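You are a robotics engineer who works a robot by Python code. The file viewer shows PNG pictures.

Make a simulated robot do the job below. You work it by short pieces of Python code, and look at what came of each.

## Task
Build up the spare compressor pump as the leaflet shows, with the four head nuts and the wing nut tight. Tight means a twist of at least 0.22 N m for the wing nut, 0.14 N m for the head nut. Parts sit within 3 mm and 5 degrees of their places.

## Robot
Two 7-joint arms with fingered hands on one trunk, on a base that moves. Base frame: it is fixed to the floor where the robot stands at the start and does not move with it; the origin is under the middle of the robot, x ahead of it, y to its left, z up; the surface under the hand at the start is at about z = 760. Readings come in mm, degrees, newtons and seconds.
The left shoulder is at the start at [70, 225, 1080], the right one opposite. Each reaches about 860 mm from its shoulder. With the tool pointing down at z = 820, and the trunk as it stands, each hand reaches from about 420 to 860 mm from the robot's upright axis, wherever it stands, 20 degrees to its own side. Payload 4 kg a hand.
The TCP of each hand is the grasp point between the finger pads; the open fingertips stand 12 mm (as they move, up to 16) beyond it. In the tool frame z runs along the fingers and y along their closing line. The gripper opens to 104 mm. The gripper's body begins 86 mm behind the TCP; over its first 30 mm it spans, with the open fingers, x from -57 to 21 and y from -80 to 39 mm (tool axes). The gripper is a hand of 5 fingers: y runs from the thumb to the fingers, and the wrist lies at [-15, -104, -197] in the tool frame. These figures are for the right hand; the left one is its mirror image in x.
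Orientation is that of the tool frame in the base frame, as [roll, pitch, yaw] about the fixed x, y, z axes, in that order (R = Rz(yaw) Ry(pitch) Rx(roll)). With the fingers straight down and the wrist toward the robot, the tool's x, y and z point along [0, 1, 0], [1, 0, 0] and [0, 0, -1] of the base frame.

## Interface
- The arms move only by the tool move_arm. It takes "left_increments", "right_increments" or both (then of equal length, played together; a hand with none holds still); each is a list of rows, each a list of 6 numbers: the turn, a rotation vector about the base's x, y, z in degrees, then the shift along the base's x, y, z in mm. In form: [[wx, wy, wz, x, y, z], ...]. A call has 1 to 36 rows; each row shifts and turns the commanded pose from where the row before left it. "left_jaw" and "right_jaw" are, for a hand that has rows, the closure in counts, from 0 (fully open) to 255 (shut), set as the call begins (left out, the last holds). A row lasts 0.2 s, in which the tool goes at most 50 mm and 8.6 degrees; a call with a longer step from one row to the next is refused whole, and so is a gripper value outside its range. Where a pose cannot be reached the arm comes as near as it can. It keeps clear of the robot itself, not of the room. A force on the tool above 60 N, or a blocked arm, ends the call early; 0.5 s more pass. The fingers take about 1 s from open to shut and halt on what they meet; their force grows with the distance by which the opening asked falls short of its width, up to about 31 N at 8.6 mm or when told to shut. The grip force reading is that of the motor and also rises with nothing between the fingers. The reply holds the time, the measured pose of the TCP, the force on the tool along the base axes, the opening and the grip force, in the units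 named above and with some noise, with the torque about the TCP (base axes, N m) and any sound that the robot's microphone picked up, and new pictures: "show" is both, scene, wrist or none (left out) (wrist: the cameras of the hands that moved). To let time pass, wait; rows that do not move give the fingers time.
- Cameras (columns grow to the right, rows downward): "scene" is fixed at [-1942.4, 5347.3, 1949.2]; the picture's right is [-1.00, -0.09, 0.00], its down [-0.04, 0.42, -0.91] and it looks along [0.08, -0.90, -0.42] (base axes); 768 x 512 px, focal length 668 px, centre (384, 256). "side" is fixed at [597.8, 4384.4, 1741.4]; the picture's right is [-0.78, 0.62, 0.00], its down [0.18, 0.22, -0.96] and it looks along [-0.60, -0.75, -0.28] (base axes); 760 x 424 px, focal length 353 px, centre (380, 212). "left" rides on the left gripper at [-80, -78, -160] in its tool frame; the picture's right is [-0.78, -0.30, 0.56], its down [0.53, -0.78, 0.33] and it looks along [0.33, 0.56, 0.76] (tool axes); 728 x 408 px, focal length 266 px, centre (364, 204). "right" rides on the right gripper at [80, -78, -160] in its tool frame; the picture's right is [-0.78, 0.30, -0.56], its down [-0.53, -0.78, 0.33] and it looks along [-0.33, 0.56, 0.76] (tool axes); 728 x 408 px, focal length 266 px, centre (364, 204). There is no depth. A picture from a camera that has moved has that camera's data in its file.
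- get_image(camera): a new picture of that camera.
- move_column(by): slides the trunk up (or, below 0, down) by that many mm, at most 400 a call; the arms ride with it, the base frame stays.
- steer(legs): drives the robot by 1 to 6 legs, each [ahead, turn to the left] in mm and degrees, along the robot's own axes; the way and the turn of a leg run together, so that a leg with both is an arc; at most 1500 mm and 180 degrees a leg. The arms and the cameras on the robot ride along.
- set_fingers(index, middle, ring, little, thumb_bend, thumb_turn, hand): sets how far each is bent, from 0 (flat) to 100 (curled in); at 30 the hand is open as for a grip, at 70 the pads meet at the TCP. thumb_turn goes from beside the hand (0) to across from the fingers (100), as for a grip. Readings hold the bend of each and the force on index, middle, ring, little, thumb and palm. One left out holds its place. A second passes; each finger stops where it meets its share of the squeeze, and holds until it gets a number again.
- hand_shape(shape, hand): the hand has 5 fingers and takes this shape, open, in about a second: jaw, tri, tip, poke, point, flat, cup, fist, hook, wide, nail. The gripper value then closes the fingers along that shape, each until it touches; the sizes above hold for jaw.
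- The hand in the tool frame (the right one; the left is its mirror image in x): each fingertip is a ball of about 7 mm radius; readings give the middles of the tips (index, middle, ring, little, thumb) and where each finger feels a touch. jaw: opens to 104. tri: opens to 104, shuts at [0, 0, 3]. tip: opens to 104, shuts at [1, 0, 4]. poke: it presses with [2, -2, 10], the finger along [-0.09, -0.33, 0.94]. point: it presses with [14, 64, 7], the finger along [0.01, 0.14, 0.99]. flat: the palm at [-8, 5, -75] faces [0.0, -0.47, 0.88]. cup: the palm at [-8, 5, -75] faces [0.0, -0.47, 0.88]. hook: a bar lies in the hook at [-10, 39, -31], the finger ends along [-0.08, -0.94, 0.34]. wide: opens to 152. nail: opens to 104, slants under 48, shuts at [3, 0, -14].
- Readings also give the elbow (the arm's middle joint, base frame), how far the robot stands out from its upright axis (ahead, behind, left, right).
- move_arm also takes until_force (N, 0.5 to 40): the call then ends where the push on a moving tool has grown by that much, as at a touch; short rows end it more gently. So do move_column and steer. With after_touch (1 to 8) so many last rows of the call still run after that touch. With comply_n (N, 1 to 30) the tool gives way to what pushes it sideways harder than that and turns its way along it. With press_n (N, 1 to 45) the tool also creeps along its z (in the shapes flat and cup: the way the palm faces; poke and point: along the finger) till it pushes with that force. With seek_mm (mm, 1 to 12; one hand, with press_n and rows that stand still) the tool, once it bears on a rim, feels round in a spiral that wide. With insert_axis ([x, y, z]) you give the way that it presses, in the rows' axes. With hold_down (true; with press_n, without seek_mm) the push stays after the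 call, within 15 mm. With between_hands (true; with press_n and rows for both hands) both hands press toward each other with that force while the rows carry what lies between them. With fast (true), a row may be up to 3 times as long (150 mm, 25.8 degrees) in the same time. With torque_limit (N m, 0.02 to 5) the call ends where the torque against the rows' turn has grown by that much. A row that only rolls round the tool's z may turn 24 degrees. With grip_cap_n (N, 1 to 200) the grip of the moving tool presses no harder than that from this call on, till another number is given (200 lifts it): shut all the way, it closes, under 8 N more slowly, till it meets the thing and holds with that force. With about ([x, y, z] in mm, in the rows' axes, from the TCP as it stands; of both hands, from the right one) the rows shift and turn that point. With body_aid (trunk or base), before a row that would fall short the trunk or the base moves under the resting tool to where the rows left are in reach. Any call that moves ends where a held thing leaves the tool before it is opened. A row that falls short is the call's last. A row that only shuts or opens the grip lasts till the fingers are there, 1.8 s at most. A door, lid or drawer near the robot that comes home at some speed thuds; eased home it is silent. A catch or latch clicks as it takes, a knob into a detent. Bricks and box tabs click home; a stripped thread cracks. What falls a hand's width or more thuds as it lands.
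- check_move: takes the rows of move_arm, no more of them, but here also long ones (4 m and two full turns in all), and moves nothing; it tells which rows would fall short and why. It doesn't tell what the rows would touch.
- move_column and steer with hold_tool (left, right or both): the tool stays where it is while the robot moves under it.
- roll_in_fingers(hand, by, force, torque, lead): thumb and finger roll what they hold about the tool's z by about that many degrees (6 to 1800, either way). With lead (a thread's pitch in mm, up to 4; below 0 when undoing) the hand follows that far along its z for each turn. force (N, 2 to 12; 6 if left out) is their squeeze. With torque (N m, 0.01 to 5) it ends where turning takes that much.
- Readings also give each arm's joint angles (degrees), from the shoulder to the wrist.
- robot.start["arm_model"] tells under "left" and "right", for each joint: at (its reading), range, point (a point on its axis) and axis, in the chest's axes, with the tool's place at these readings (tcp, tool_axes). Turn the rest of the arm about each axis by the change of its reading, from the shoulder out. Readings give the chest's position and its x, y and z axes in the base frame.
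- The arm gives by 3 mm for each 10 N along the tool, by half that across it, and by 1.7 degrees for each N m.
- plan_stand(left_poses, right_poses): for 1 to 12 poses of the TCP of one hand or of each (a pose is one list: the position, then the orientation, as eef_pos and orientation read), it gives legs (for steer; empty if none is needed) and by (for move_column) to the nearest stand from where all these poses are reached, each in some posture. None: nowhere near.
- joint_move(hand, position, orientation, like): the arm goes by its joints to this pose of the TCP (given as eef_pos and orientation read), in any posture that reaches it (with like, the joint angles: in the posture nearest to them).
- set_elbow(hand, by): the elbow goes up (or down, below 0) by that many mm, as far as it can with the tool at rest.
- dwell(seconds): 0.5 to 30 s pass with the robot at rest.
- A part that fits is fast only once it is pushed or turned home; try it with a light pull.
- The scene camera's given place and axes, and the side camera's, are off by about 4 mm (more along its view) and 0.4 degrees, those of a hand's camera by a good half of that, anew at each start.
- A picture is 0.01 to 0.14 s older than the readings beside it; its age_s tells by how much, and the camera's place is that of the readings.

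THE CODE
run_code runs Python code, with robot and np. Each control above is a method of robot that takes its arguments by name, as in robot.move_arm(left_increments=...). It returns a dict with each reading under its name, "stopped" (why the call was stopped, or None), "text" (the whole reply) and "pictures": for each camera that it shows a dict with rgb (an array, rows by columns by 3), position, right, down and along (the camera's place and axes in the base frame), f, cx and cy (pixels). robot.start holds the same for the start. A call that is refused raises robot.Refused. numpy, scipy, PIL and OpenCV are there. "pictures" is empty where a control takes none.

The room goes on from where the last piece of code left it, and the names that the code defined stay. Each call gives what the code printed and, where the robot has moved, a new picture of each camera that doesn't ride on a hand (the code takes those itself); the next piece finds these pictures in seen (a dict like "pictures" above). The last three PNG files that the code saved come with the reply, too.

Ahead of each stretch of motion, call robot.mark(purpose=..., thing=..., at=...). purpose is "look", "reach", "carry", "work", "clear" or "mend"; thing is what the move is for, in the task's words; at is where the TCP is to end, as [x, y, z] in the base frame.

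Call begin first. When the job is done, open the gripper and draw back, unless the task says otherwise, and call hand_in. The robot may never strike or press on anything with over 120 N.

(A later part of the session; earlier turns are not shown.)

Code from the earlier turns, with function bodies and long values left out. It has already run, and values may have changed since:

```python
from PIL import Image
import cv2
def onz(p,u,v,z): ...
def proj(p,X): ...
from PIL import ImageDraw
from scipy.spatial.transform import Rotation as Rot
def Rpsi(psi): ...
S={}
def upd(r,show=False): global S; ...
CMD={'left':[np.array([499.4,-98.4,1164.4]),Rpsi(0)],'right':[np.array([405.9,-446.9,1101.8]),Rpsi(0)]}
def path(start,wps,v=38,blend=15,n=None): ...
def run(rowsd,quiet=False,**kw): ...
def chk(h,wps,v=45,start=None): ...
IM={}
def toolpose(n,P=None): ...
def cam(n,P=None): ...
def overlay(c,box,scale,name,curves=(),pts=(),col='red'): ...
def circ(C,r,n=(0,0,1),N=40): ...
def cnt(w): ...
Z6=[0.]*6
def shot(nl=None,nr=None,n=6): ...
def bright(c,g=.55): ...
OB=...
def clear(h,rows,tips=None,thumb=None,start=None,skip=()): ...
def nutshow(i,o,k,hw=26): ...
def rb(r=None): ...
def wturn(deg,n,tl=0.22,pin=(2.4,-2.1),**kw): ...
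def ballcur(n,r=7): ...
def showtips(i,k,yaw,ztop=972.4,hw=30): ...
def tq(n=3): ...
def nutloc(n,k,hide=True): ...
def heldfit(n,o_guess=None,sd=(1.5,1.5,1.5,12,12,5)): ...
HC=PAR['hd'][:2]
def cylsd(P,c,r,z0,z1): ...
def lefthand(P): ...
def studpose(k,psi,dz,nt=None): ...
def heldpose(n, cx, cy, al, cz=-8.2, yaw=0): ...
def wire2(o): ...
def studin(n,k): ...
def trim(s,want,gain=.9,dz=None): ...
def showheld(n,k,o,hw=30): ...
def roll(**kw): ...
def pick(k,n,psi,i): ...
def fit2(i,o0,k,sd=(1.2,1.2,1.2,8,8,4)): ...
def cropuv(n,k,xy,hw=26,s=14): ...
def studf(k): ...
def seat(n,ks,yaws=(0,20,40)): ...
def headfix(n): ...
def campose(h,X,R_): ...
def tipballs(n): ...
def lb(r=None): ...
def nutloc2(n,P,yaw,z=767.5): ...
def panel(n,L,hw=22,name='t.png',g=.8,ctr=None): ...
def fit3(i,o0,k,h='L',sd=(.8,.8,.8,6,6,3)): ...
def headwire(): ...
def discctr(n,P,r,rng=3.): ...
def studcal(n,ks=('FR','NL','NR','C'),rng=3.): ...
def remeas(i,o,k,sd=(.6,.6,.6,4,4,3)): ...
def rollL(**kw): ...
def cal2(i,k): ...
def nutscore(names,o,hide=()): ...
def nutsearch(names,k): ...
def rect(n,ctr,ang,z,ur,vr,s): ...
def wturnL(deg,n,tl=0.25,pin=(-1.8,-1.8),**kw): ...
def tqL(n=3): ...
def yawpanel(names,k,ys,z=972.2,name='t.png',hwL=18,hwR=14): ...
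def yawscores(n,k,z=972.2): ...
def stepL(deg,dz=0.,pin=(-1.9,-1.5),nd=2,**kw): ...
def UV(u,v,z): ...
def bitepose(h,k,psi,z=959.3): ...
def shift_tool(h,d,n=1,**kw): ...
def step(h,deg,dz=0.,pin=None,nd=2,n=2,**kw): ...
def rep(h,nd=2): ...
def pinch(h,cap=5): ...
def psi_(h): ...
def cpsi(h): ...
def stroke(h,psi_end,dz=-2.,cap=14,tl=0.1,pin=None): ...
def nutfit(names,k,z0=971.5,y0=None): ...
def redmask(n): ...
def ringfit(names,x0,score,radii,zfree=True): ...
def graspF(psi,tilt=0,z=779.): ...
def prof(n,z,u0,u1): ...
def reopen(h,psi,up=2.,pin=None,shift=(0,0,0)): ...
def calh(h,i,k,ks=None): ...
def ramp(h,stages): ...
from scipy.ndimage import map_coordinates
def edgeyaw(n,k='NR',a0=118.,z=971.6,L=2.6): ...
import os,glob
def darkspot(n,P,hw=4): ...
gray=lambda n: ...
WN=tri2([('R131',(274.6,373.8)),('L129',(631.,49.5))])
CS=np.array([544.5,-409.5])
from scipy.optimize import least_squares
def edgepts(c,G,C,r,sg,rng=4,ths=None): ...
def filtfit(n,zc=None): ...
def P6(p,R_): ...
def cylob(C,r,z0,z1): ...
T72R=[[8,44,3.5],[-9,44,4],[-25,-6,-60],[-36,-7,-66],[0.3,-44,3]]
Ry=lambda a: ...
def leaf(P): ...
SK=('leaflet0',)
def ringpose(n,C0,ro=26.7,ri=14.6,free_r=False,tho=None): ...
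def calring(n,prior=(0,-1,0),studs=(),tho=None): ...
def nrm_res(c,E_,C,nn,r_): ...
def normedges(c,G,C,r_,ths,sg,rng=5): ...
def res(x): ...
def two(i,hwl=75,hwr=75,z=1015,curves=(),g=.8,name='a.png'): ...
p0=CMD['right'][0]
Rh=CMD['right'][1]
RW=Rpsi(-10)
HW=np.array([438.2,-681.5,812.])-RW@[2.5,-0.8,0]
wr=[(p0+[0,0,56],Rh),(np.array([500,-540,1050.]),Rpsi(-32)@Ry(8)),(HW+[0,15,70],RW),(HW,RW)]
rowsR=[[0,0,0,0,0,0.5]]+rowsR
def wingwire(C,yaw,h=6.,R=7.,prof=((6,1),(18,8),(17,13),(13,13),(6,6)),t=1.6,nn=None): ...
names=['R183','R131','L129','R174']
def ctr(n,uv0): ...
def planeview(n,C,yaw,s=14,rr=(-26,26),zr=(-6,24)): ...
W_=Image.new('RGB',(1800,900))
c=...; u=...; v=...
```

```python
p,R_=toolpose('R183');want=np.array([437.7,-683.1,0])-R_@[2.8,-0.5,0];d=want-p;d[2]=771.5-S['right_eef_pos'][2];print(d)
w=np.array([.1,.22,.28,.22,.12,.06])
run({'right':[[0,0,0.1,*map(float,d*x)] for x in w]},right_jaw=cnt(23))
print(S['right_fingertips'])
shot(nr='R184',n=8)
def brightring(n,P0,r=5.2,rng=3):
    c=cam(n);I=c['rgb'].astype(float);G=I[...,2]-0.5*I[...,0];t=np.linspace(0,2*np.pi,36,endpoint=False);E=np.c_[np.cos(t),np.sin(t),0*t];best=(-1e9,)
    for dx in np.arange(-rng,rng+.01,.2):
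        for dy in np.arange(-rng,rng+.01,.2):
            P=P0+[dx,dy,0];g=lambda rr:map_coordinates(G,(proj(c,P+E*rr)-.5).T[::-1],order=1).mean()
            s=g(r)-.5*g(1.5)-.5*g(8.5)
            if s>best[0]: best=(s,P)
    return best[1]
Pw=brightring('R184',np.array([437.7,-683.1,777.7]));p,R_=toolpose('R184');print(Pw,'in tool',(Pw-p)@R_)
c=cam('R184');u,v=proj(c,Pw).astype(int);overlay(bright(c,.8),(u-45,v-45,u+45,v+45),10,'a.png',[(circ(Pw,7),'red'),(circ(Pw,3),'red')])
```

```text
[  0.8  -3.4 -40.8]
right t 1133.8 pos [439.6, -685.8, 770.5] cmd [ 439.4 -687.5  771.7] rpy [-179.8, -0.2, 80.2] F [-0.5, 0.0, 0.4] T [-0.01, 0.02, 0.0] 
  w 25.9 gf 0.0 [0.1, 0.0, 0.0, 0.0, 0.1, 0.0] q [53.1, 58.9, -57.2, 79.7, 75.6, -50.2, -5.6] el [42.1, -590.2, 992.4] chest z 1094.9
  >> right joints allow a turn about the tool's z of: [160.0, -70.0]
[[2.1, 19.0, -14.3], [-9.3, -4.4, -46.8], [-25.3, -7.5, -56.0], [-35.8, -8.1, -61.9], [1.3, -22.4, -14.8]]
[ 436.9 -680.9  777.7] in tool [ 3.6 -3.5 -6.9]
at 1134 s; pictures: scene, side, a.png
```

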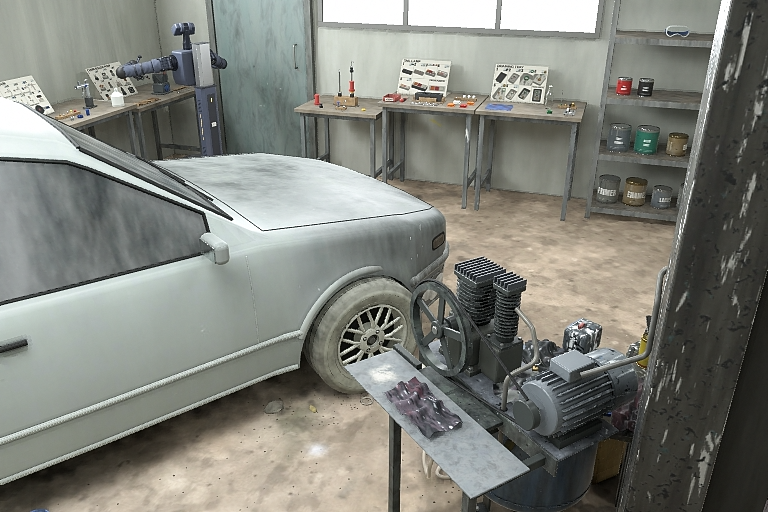

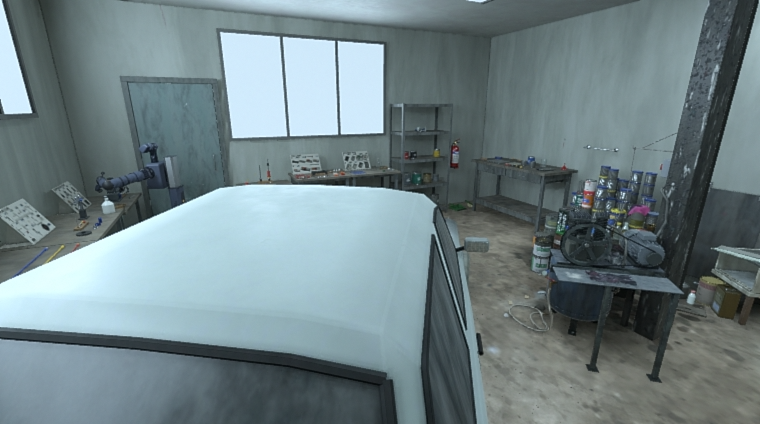

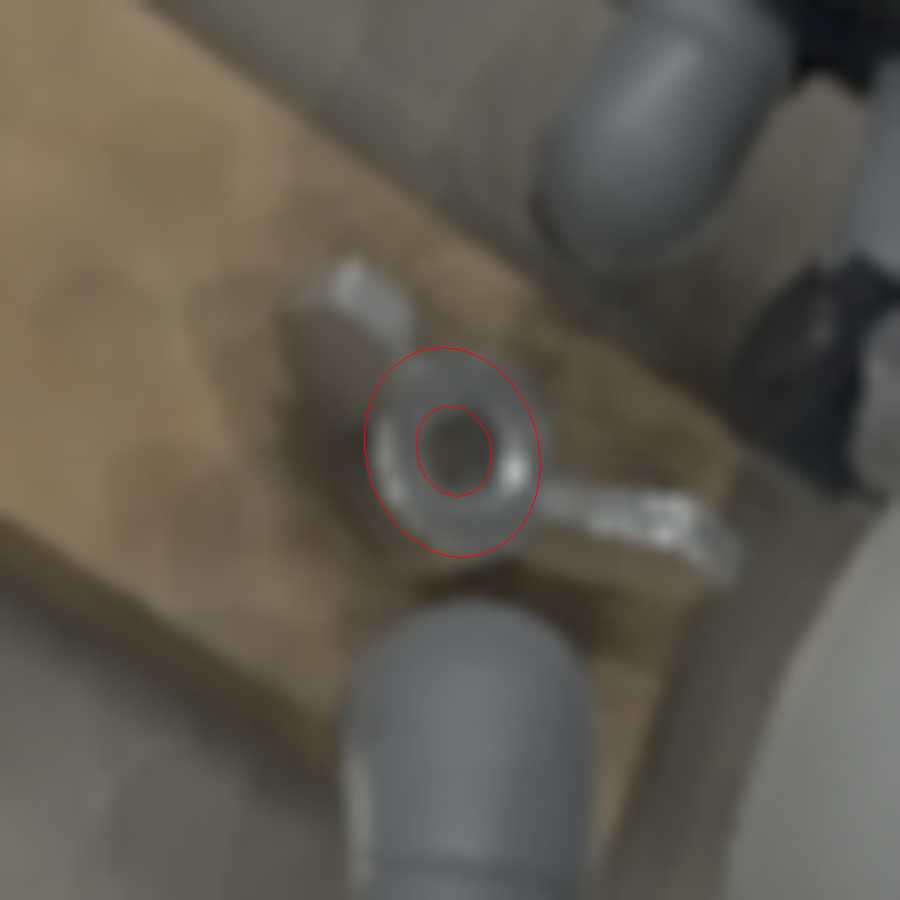

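```python
b=CMD['right'][1]@np.array([0.8,-2.2,0])
rows=[[0,0,0,b[0]*.5,b[1]*.5,-2],[0,0,0,b[0]*.5,b[1]*.5,-2]]+[[0,0,0,0,0,-1.2]]*5
run({'right':rows},right_jaw=cnt(19),until_force=2);print(S['right_fingertips'],S['right_finger forces'])
shot(nr='R185',n=8)
Pw=brightring('R185',np.array([437.2,-682,777.7]));p,R_=toolpose('R185');print(Pw,'in tool',(Pw-p)@R_)
c=cam('R185');u,v=proj(c,Pw).astype(int);overlay(bright(c,.8),(u-45,v-45,u+45,v+45),10,'a.png',[(circ(Pw,7),'red'),(circ(Pw,3),'red')])
```

```text
STOPPED: stopped in row 4 (right hand): the force on the tool changed by as much as was asked; the commanded pose now lies on the row's line, as far along as the tool got
right t 1135.1 pos [437.2, -683.8, 769.1] cmd [ 437.2 -683.8  769.1] rpy [-179.8, -0.2, 80.2] F [0.3, -0.2, -0.3] T [0.02, 0.03, 0.02] 
  w 19.7 gf 0.1 [0.1, 0.0, 0.2, 0.1, 0.0, 0.0] q [52.5, 59.1, -57.1, 79.9, 75.6, -49.8, -5.5] el [37.7, -589.1, 991.5] chest z 1094.9
  >> right joints allow a turn about the tool's z of: [160.0, -70.0] | stopped in row 4 (right hand): the force on the tool changed by as much as was asked; the commanded pose now lies on the row's line, as far along as the tool got
[[2.2, 17.8, -13.1], [-9.3, -4.4, -46.8], [-24.7, -7.2, -55.0], [-35.8, -8.1, -61.9], [1.9, -16.9, -14.6]] [0.1, 0.0, 0.2, 0.1, 0.0, 0.0]
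[ 439.6 -684.8  777.7] in tool [-0.7  1.8 -9.6]
at 1135 s; pictures: scene, side, a.png
```

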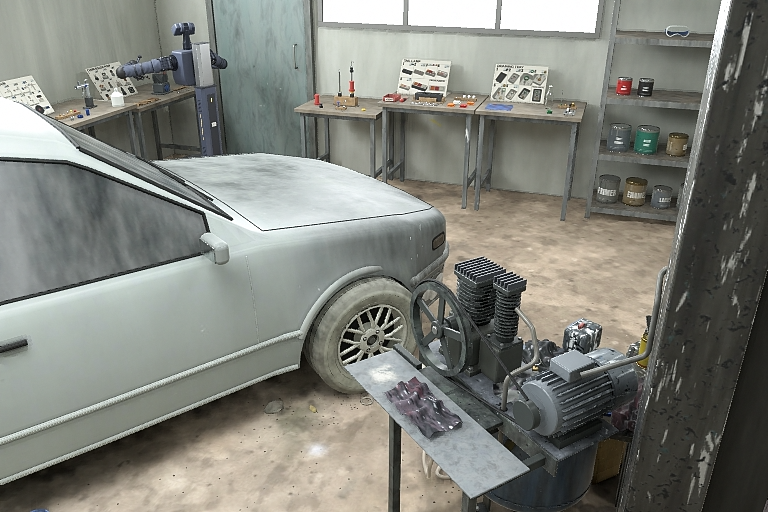

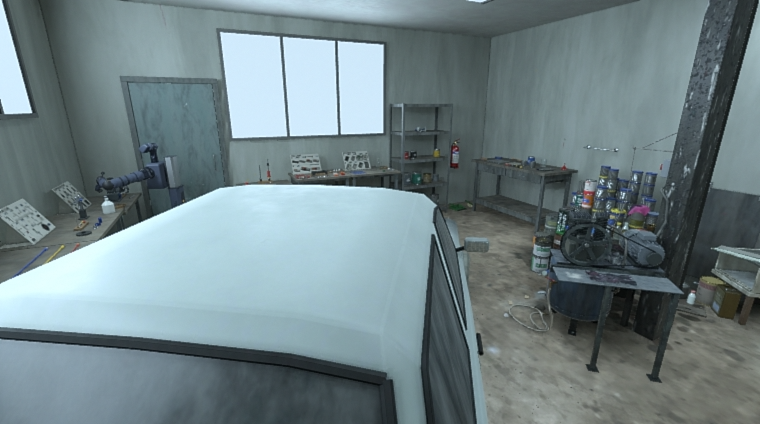

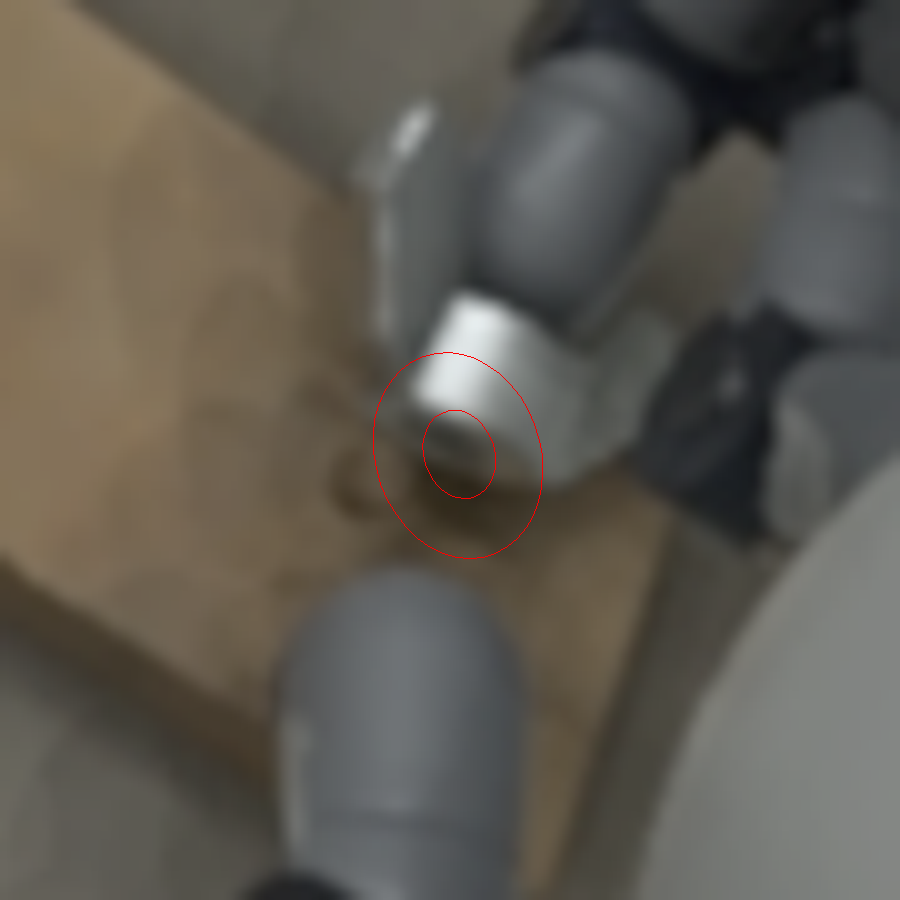

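```python
shot(nl='L186',nr='R186',n=12)
c=cam('R186');u,v=proj(c,np.array([440,-684,778.])).astype(int)
W_=Image.new('RGB',(1800,900))
overlay(bright(c,.7),(u-90,v-90,u+90,v+90),5,'t_.png',[]);W_.paste(Image.open('t_.png'),(0,0))
A=c['rgb'][v-38:v+37,u-32:u+43].astype(float);A=np.clip((A-A.min())/(np.percentile(A,99)-A.min()),0,1)**.8*255
W_.paste(Image.fromarray(A.astype(np.uint8)).resize((900,900),Image.BICUBIC),(900,0));W_.save('a.png');os.remove('t_.png');print(u,v)
Image.fromarray(bright(cam('L186'),.8)['rgb']).resize((1456,816),Image.BICUBIC).save('b.png')
print(S['text'])
```

```text
369 249
time: 1135.1
left_eef_pos: [610.2, -259.3, 912.9]
left_orientation: [-168.0, 44.9, 66.1]
left_contact_force: [-0.2, -1.3, 0.5]
left_torque: [0.01, -0.02, -0.02]
left_grip_width: 72.1
left_grip_force: 0.1
left_shape: tri
left_bend: [42.0, 42.0, 95.0, 96.0, 42.0, 99.0]
left_finger forces: [0.0, 0.1, 0.0, 0.0, 0.1, 0.1]
left_fingertips: [[-9.0, 42.9, 3.8], [8.5, 43.6, 3.5], [25.3, -6.9, -55.7], [35.8, -7.5, -62.3], [0.6, -43.9, 3.1]]
left_joint angles: [74.5, 51.6, -77.4, 108.3, -104.4, 43.4, -105.8]
left_elbow: [573.0, 218.5, 1042.5]
right_eef_pos: [437.2, -683.8, 769.1]
right_orientation: [-179.8, -0.2, 80.2]
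right_contact_force: [0.3, -0.2, -0.3]
right_torque: [0.02, 0.03, 0.02]
right_grip_width: 19.7
right_grip_force: 0.1
right_shape: nail
right_bend: [72.0, 93.0, 95.0, 96.0, 50.0, 100.0]
right_finger forces: [0.1, 0.0, 0.2, 0.1, 0.0, 0.0]
right_fingertips: [[2.2, 17.8, -13.1], [-9.3, -4.4, -46.8], [-24.7, -7.2, -55.0], [-35.8, -8.1, -61.9], [1.9, -16.9, -14.6]]
right_joint angles: [52.5, 59.1, -57.1, 79.9, 75.6, -49.8, -5.5]
right_elbow: [37.7, -589.1, 991.5]
right joints allow a turn about the tool's z of: [160.0, -70.0]
trunk travel left (down, up): [-590.0, 350.0]
robot x, y, heading: [95.1, -47.0, -30.2]
stands out: [674.0, 270.0, 544.0, 572.0]
chest position: [94.1, -45.2, 1094.9]
chest axes: [[0.8661, -0.4999, 0.0], [0.4999, 0.8661, -0.0001], [0.0001, 0.0, 1.0]]
stopped in row 4 (right hand): the force on the tool changed by as much as was asked; the commanded pose now lies on the row's line, as far along as the tool got
at 1135 s; pictures: a.png, b.png
```

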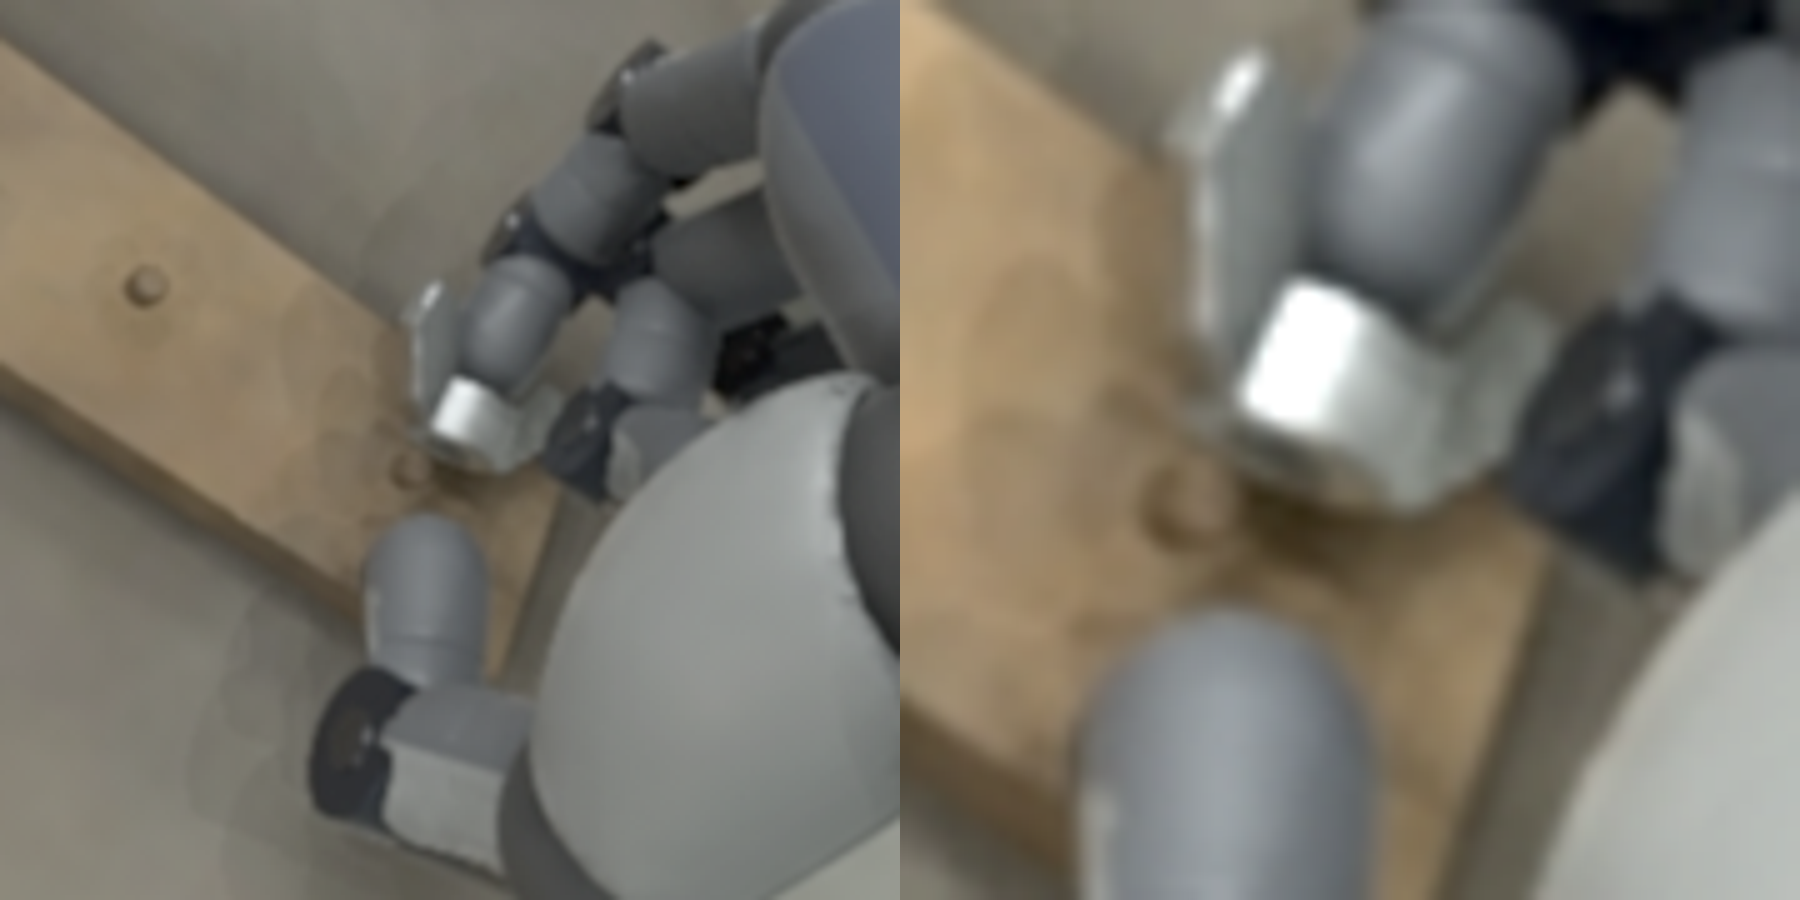

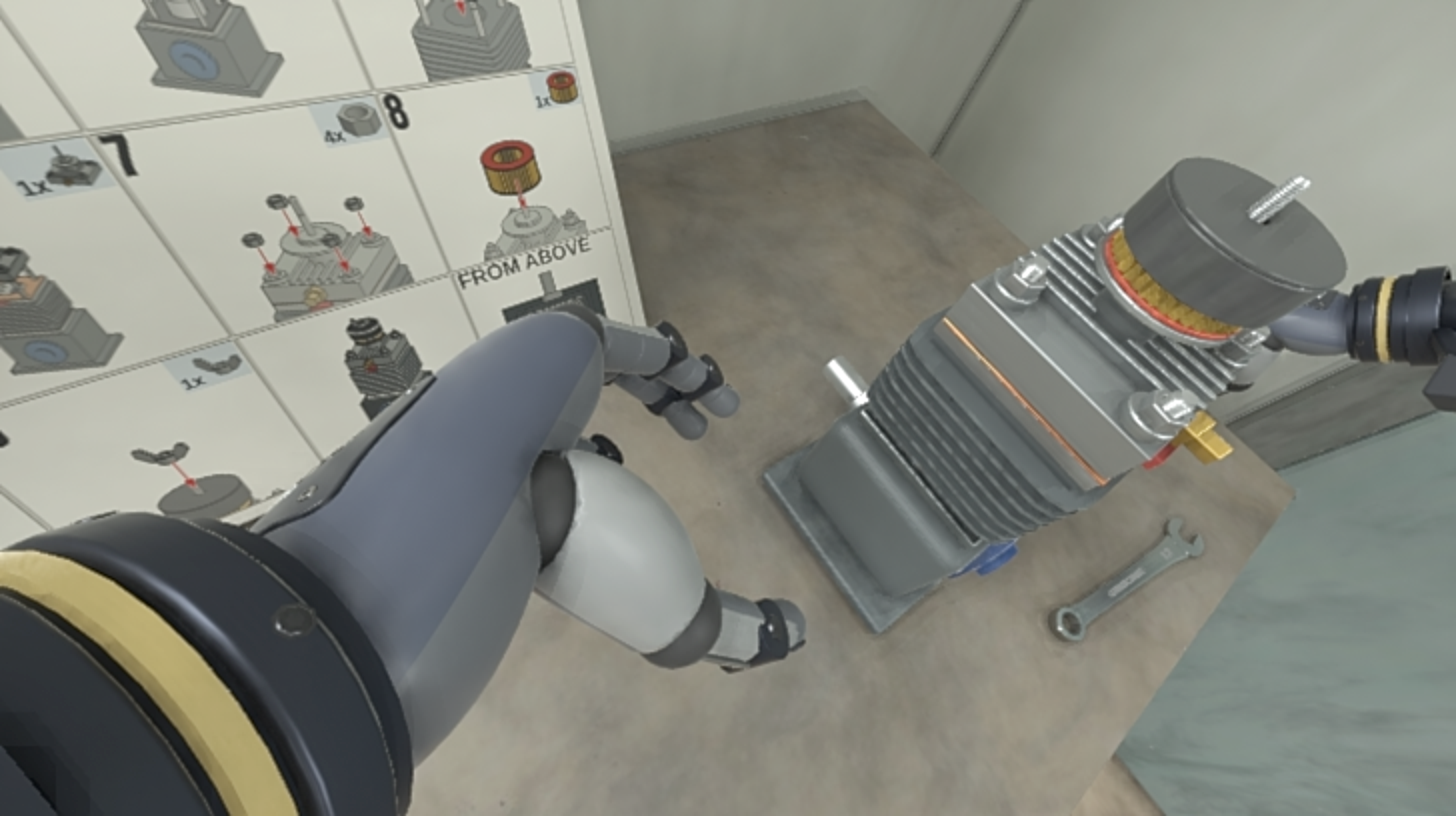

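```python
PROF=((6.5,0.5),(18.3,10.5),(17.8,13.0),(15,15.2),(12.5,14.6),(6.5,7))
def wingpts(h=7.2,R=7.,prof=PROF,t=1.5):
    W=[circ(np.zeros(3),R),circ(np.array([0,0,h]),R),circ(np.array([0,0,h]),3),circ(np.zeros(3),3)]
    for s in (1,-1):
        for tt in (t,-t): W.append(np.array([[s*r,tt,z] for r,z in list(prof)+[prof[0]]]))
    return W
def wingat(C,Rw): return [w@Rw.T+C for w in wingpts()]
c=cam('R186');p,R_=toolpose('R186');print('tool',p)
u0,v0=369-32,249-38
px=lambda X,Y:np.array([u0+(X-900)/12,v0+Y/12])
peg=onz(c,*px(1195,495),773.);print('peg top',peg,(peg-p)@R_)
# picked features: bottom-face centre, wing tip highlight, near generator of body (bottom,top)
feat={'bc':px(1325,462),'tip':px(1238,82),'wroot':px(1205,385)}
def pose(x):
    Rw=(Rot.from_euler('z',x[3],degrees=True)*Rot.from_euler('x',x[4],degrees=True)*Rot.from_euler('z',x[5],degrees=True)).as_matrix();return x[:3],Rw
W_=Image.new('RGB',(1800,1200))
cands=[]
for j,(th,roll_) in enumerate([(70,0),(80,0),(90,0),(70,15),(80,15),(90,-15)]):
    x=np.array([0,0,0,80.,th,roll_]);C,Rw=pose(x);low=min(w[:,2].min() for w in wingat(np.zeros(3),Rw));x[:3]=onz(c,*feat['bc'],771-low);C,Rw=pose(x);cands.append(x)
    print(th,roll_,np.round((C-p)@R_,1),np.round(Rw[:,2]@R_,2))
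    overlay(bright(c,.7),(u0,v0,u0+75,v0+75),8,'t_.png',[(w,'red') for w in wingat(C,Rw)]);W_.paste(Image.open('t_.png'),(600*(j%3),600*(j//3)))
W_.save('a.png');os.remove('t_.png')
```

```text
tool [ 437.9 -683.8  768.1]
peg top [ 438.1 -681.3  773. ] [ 2.5 -0.3 -4.9]
70 0 [-2.3  3.4 -9.5] [-0.   0.9 -0.3]
80 0 [-2.2  3.3 -9.8] [-0.   1.  -0.2]
90 0 [ -2.1   3.2 -10. ] [-0.  1. -0.]
70 15 [-2.3  3.5 -9.5] [-0.   0.9 -0.3]
80 15 [-2.2  3.3 -9.8] [-0.   1.  -0.2]
90 -15 [-2.1  3.2 -9.9] [-0.  1. -0.]
at 1135 s; pictures: a.png
```

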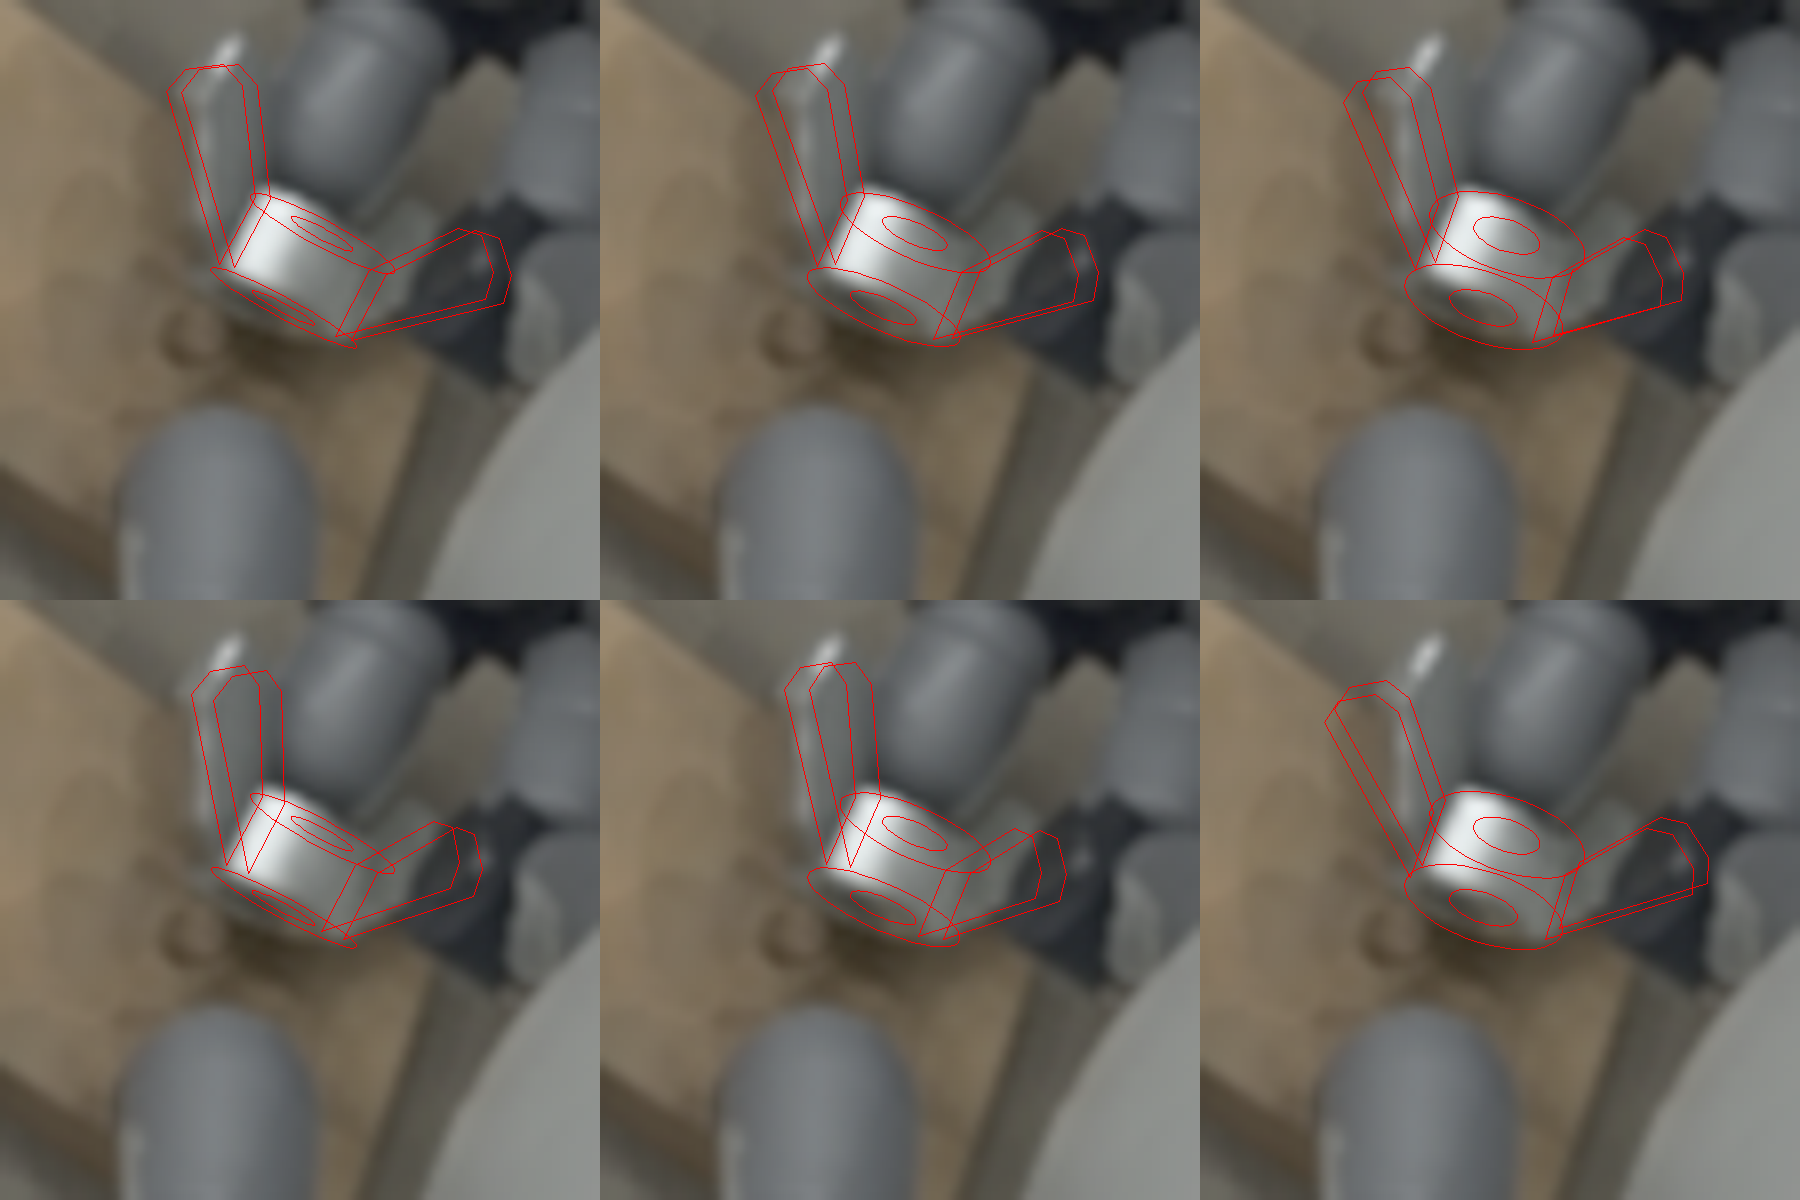

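```python
pts=np.array([[0,0,0],[-0.6,-1.2,-1.4],[-1.1,-2.7,-2.7],[-1.5,-4.4,-3.8],[-1.5,-6.2,-4.7],[-1.5,-8,-5.4]])
Rt=CMD['right'][1];D=np.diff(pts,axis=0)@Rt.T
robot.mark(purpose='mend',thing='wing nut',at=[float(x) for x in CMD['right'][0]+Rt@pts[-1]])
run({'right':[[0,0,0,*map(float,d_)] for d_ in D]});print(S['right_finger forces'],S.get('heard'))
def wshot(i,P=np.array([438.,-682,778]),hw=45,cur=(),name='a.png'):
    n='R%d'%i
    if n not in IM: shot(nr=n,n=10)
    c=cam(n);u,v=proj(c,P).astype(int);W_=Image.new('RGB',(1800,900))
    overlay(bright(c,.7),(u-hw,v-hw,u+hw,v+hw),450//hw,'t_.png',[]);W_.paste(Image.open('t_.png'),(0,0))
    overlay(bright(c,.7),(u-hw,v-hw,u+hw,v+hw),450//hw,'t_.png',cur);W_.paste(Image.open('t_.png'),(900,0));W_.save(name);os.remove('t_.png');print('origin',u-hw,v-hw,'scale',450//hw)
wshot(187,cur=[(w,'red') for w in wingat(np.array([438.1,-681.3,771]),Rot.from_euler('z',79,degrees=True).as_matrix())])
```

```text
right t 1136.5 pos [427.6, -684.3, 774.5] cmd [ 429.1 -683.9  774.5] rpy [-179.8, -0.2, 80.2] F [0.5, 0.1, -0.2] T [-0.02, -0.03, -0.03] 
  w 19.4 gf 0.0 [0.0, 0.1, 0.1, 0.0, 0.1, 0.0] q [52.1, 60.8, -56.7, 81.7, 76.1, -49.9, -5.2] el [28.8, -589.2, 998.9] chest z 1094.9
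  >> right joints allow a turn about the tool's z of: [170.0, -70.0]
[0.0, 0.1, 0.1, 0.0, 0.1, 0.0] None
origin 317 195 scale 10
at 1137 s; pictures: scene, side, a.png
```

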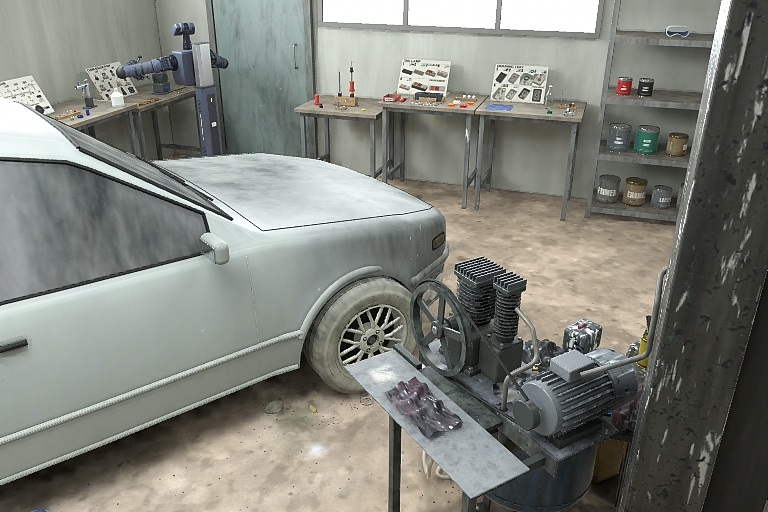

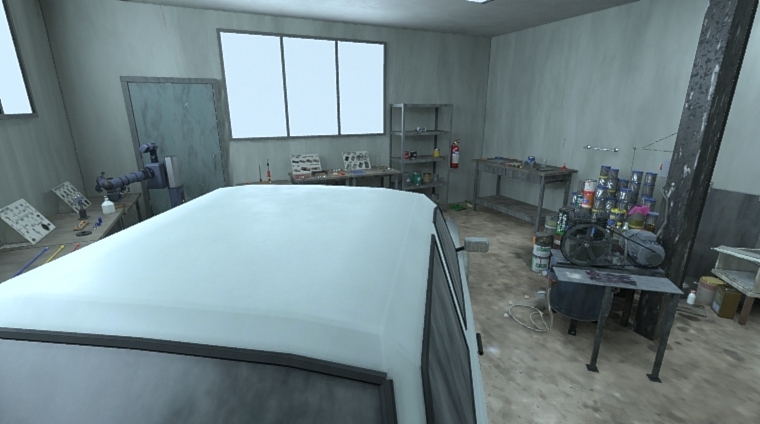

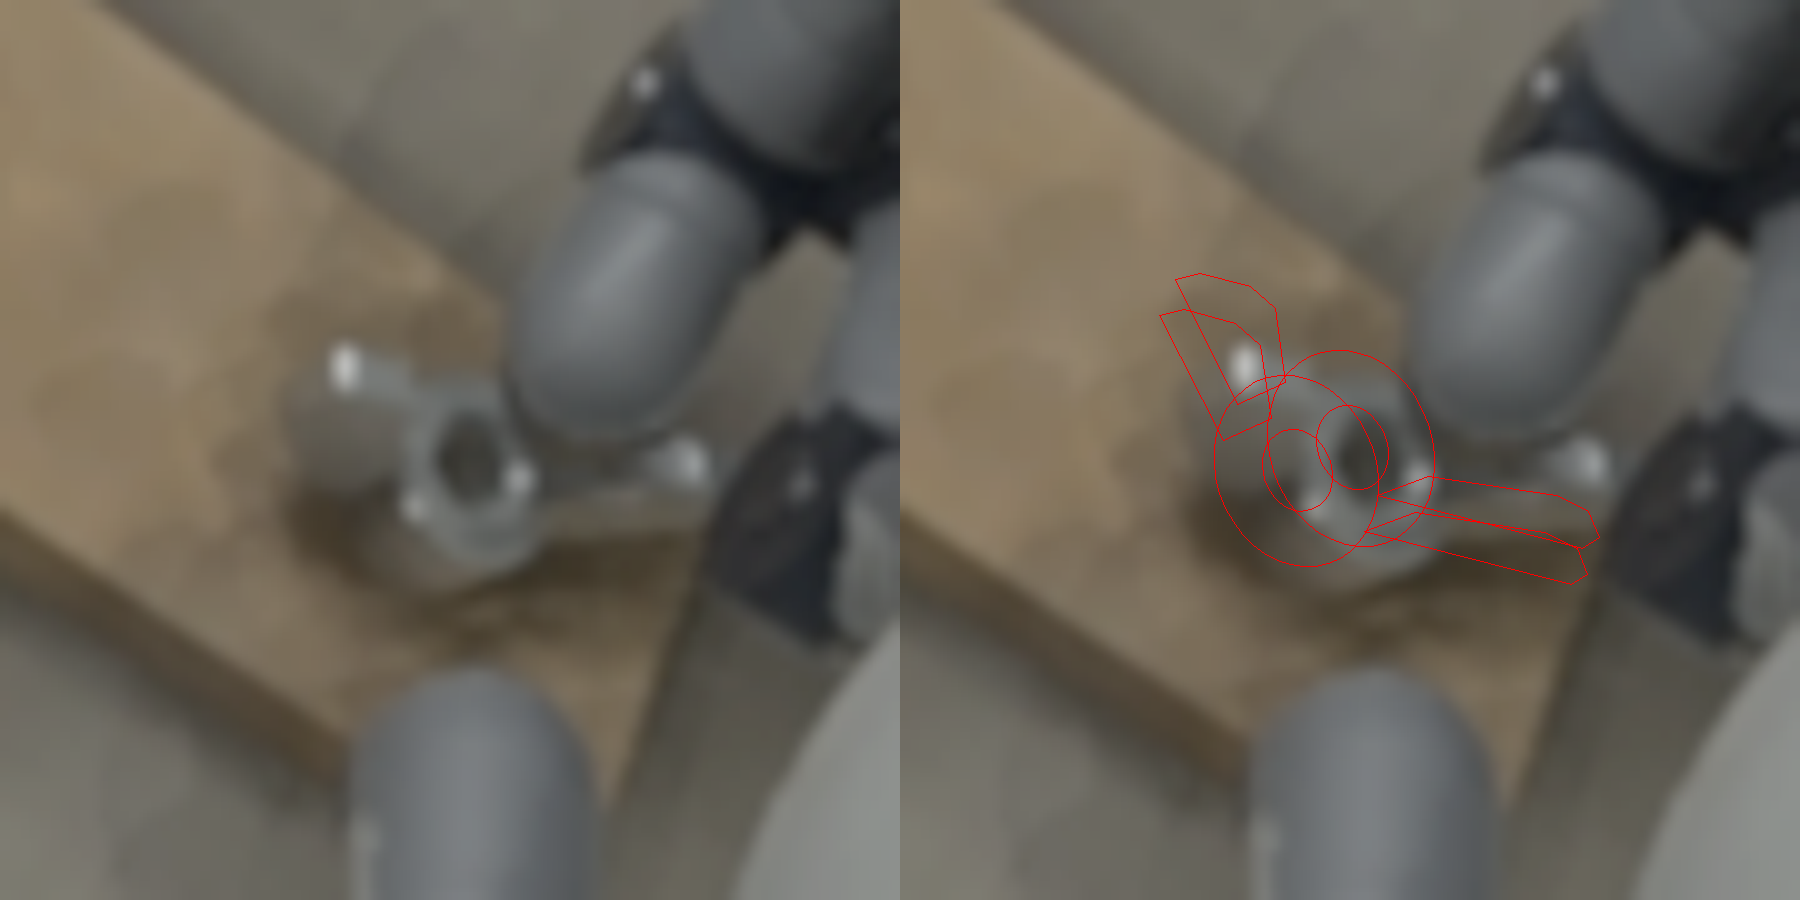

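```python
c4=cam('R184');u4,v4=proj(c4,np.array([436.9,-680.9,777.7])).astype(int);o4=np.array([u4-45,v4-45]);o7=np.array([317,195])
f4={'h':o4+np.array([454,453])/10,'a':o4+np.array([350,283])/10,'b':o4+np.array([665,520])/10}
f7={'h':o7+np.array([468,460])/10,'a':o7+np.array([345,367])/10,'b':o7+np.array([690,462])/10}
def r4(x):
    C=np.r_[x[:2],771];Rw=Rot.from_euler('z',x[2],degrees=True).as_matrix()
    return np.r_[proj(c4,C+[0,0,7.2])-f4['h'],proj(c4,C+Rw@[x[3],0,x[4]])-f4['a'],proj(c4,C+Rw@[-x[3],0,x[4]])-f4['b']]
s4=least_squares(r4,[437,-681,79,14.5,15]);print(np.round(s4.x,1),np.round(s4.fun,1))
c7=cam('R187');rw,zw=s4.x[3:]
def pose7(x):
    Rw=(Rot.from_rotvec([x[3],x[4],0],degrees=True)*Rot.from_euler('z',x[2],degrees=True)).as_matrix();return np.r_[x[:2],771+7*np.sin(np.radians(np.hypot(x[3],x[4])))],Rw
def r7(x):
    C,Rw=pose7(x);return np.r_[proj(c7,C+Rw@[0,0,7.2])-f7['h'],proj(c7,C+Rw@[rw,0,zw])-f7['a'],proj(c7,C+Rw@[-rw,0,zw])-f7['b']]
s7=least_squares(r7,[437,-682,100,1,1]);print(np.round(s7.x,1),np.round(s7.fun,1))
C7,R7=pose7(s7.x);p,R_=toolpose('R187');print('in tool',(C7-p)@R_,'axis',R7[:,2]@R_)
wshot(187,cur=[(w,'red') for w in wingat(C7,R7)]+[(circ(np.array([438.1,-681.3,773]),2.3),'yellow')])
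wshot(184,cur=[(w,'red') for w in wingat(np.r_[s4.x[:2],771],Rot.from_euler('z',s4.x[2],degrees=True).as_matrix())],name='b.png')
```

```text
[ 437.6 -679.9   74.5   13.7   15.1] [-0.6 -1.8  0.3  0.8  0.3  0.8]
[ 436.1 -682.4   95.3   -4.4    8.1] [-0.2 -0.   0.   0.   0.2 -0. ]
in tool [3.3 6.9 1.8] axis [ 0.1  0.1 -1. ]
origin 317 195 scale 10
origin 317 208 scale 10
at 1137 s; pictures: a.png, b.png
```

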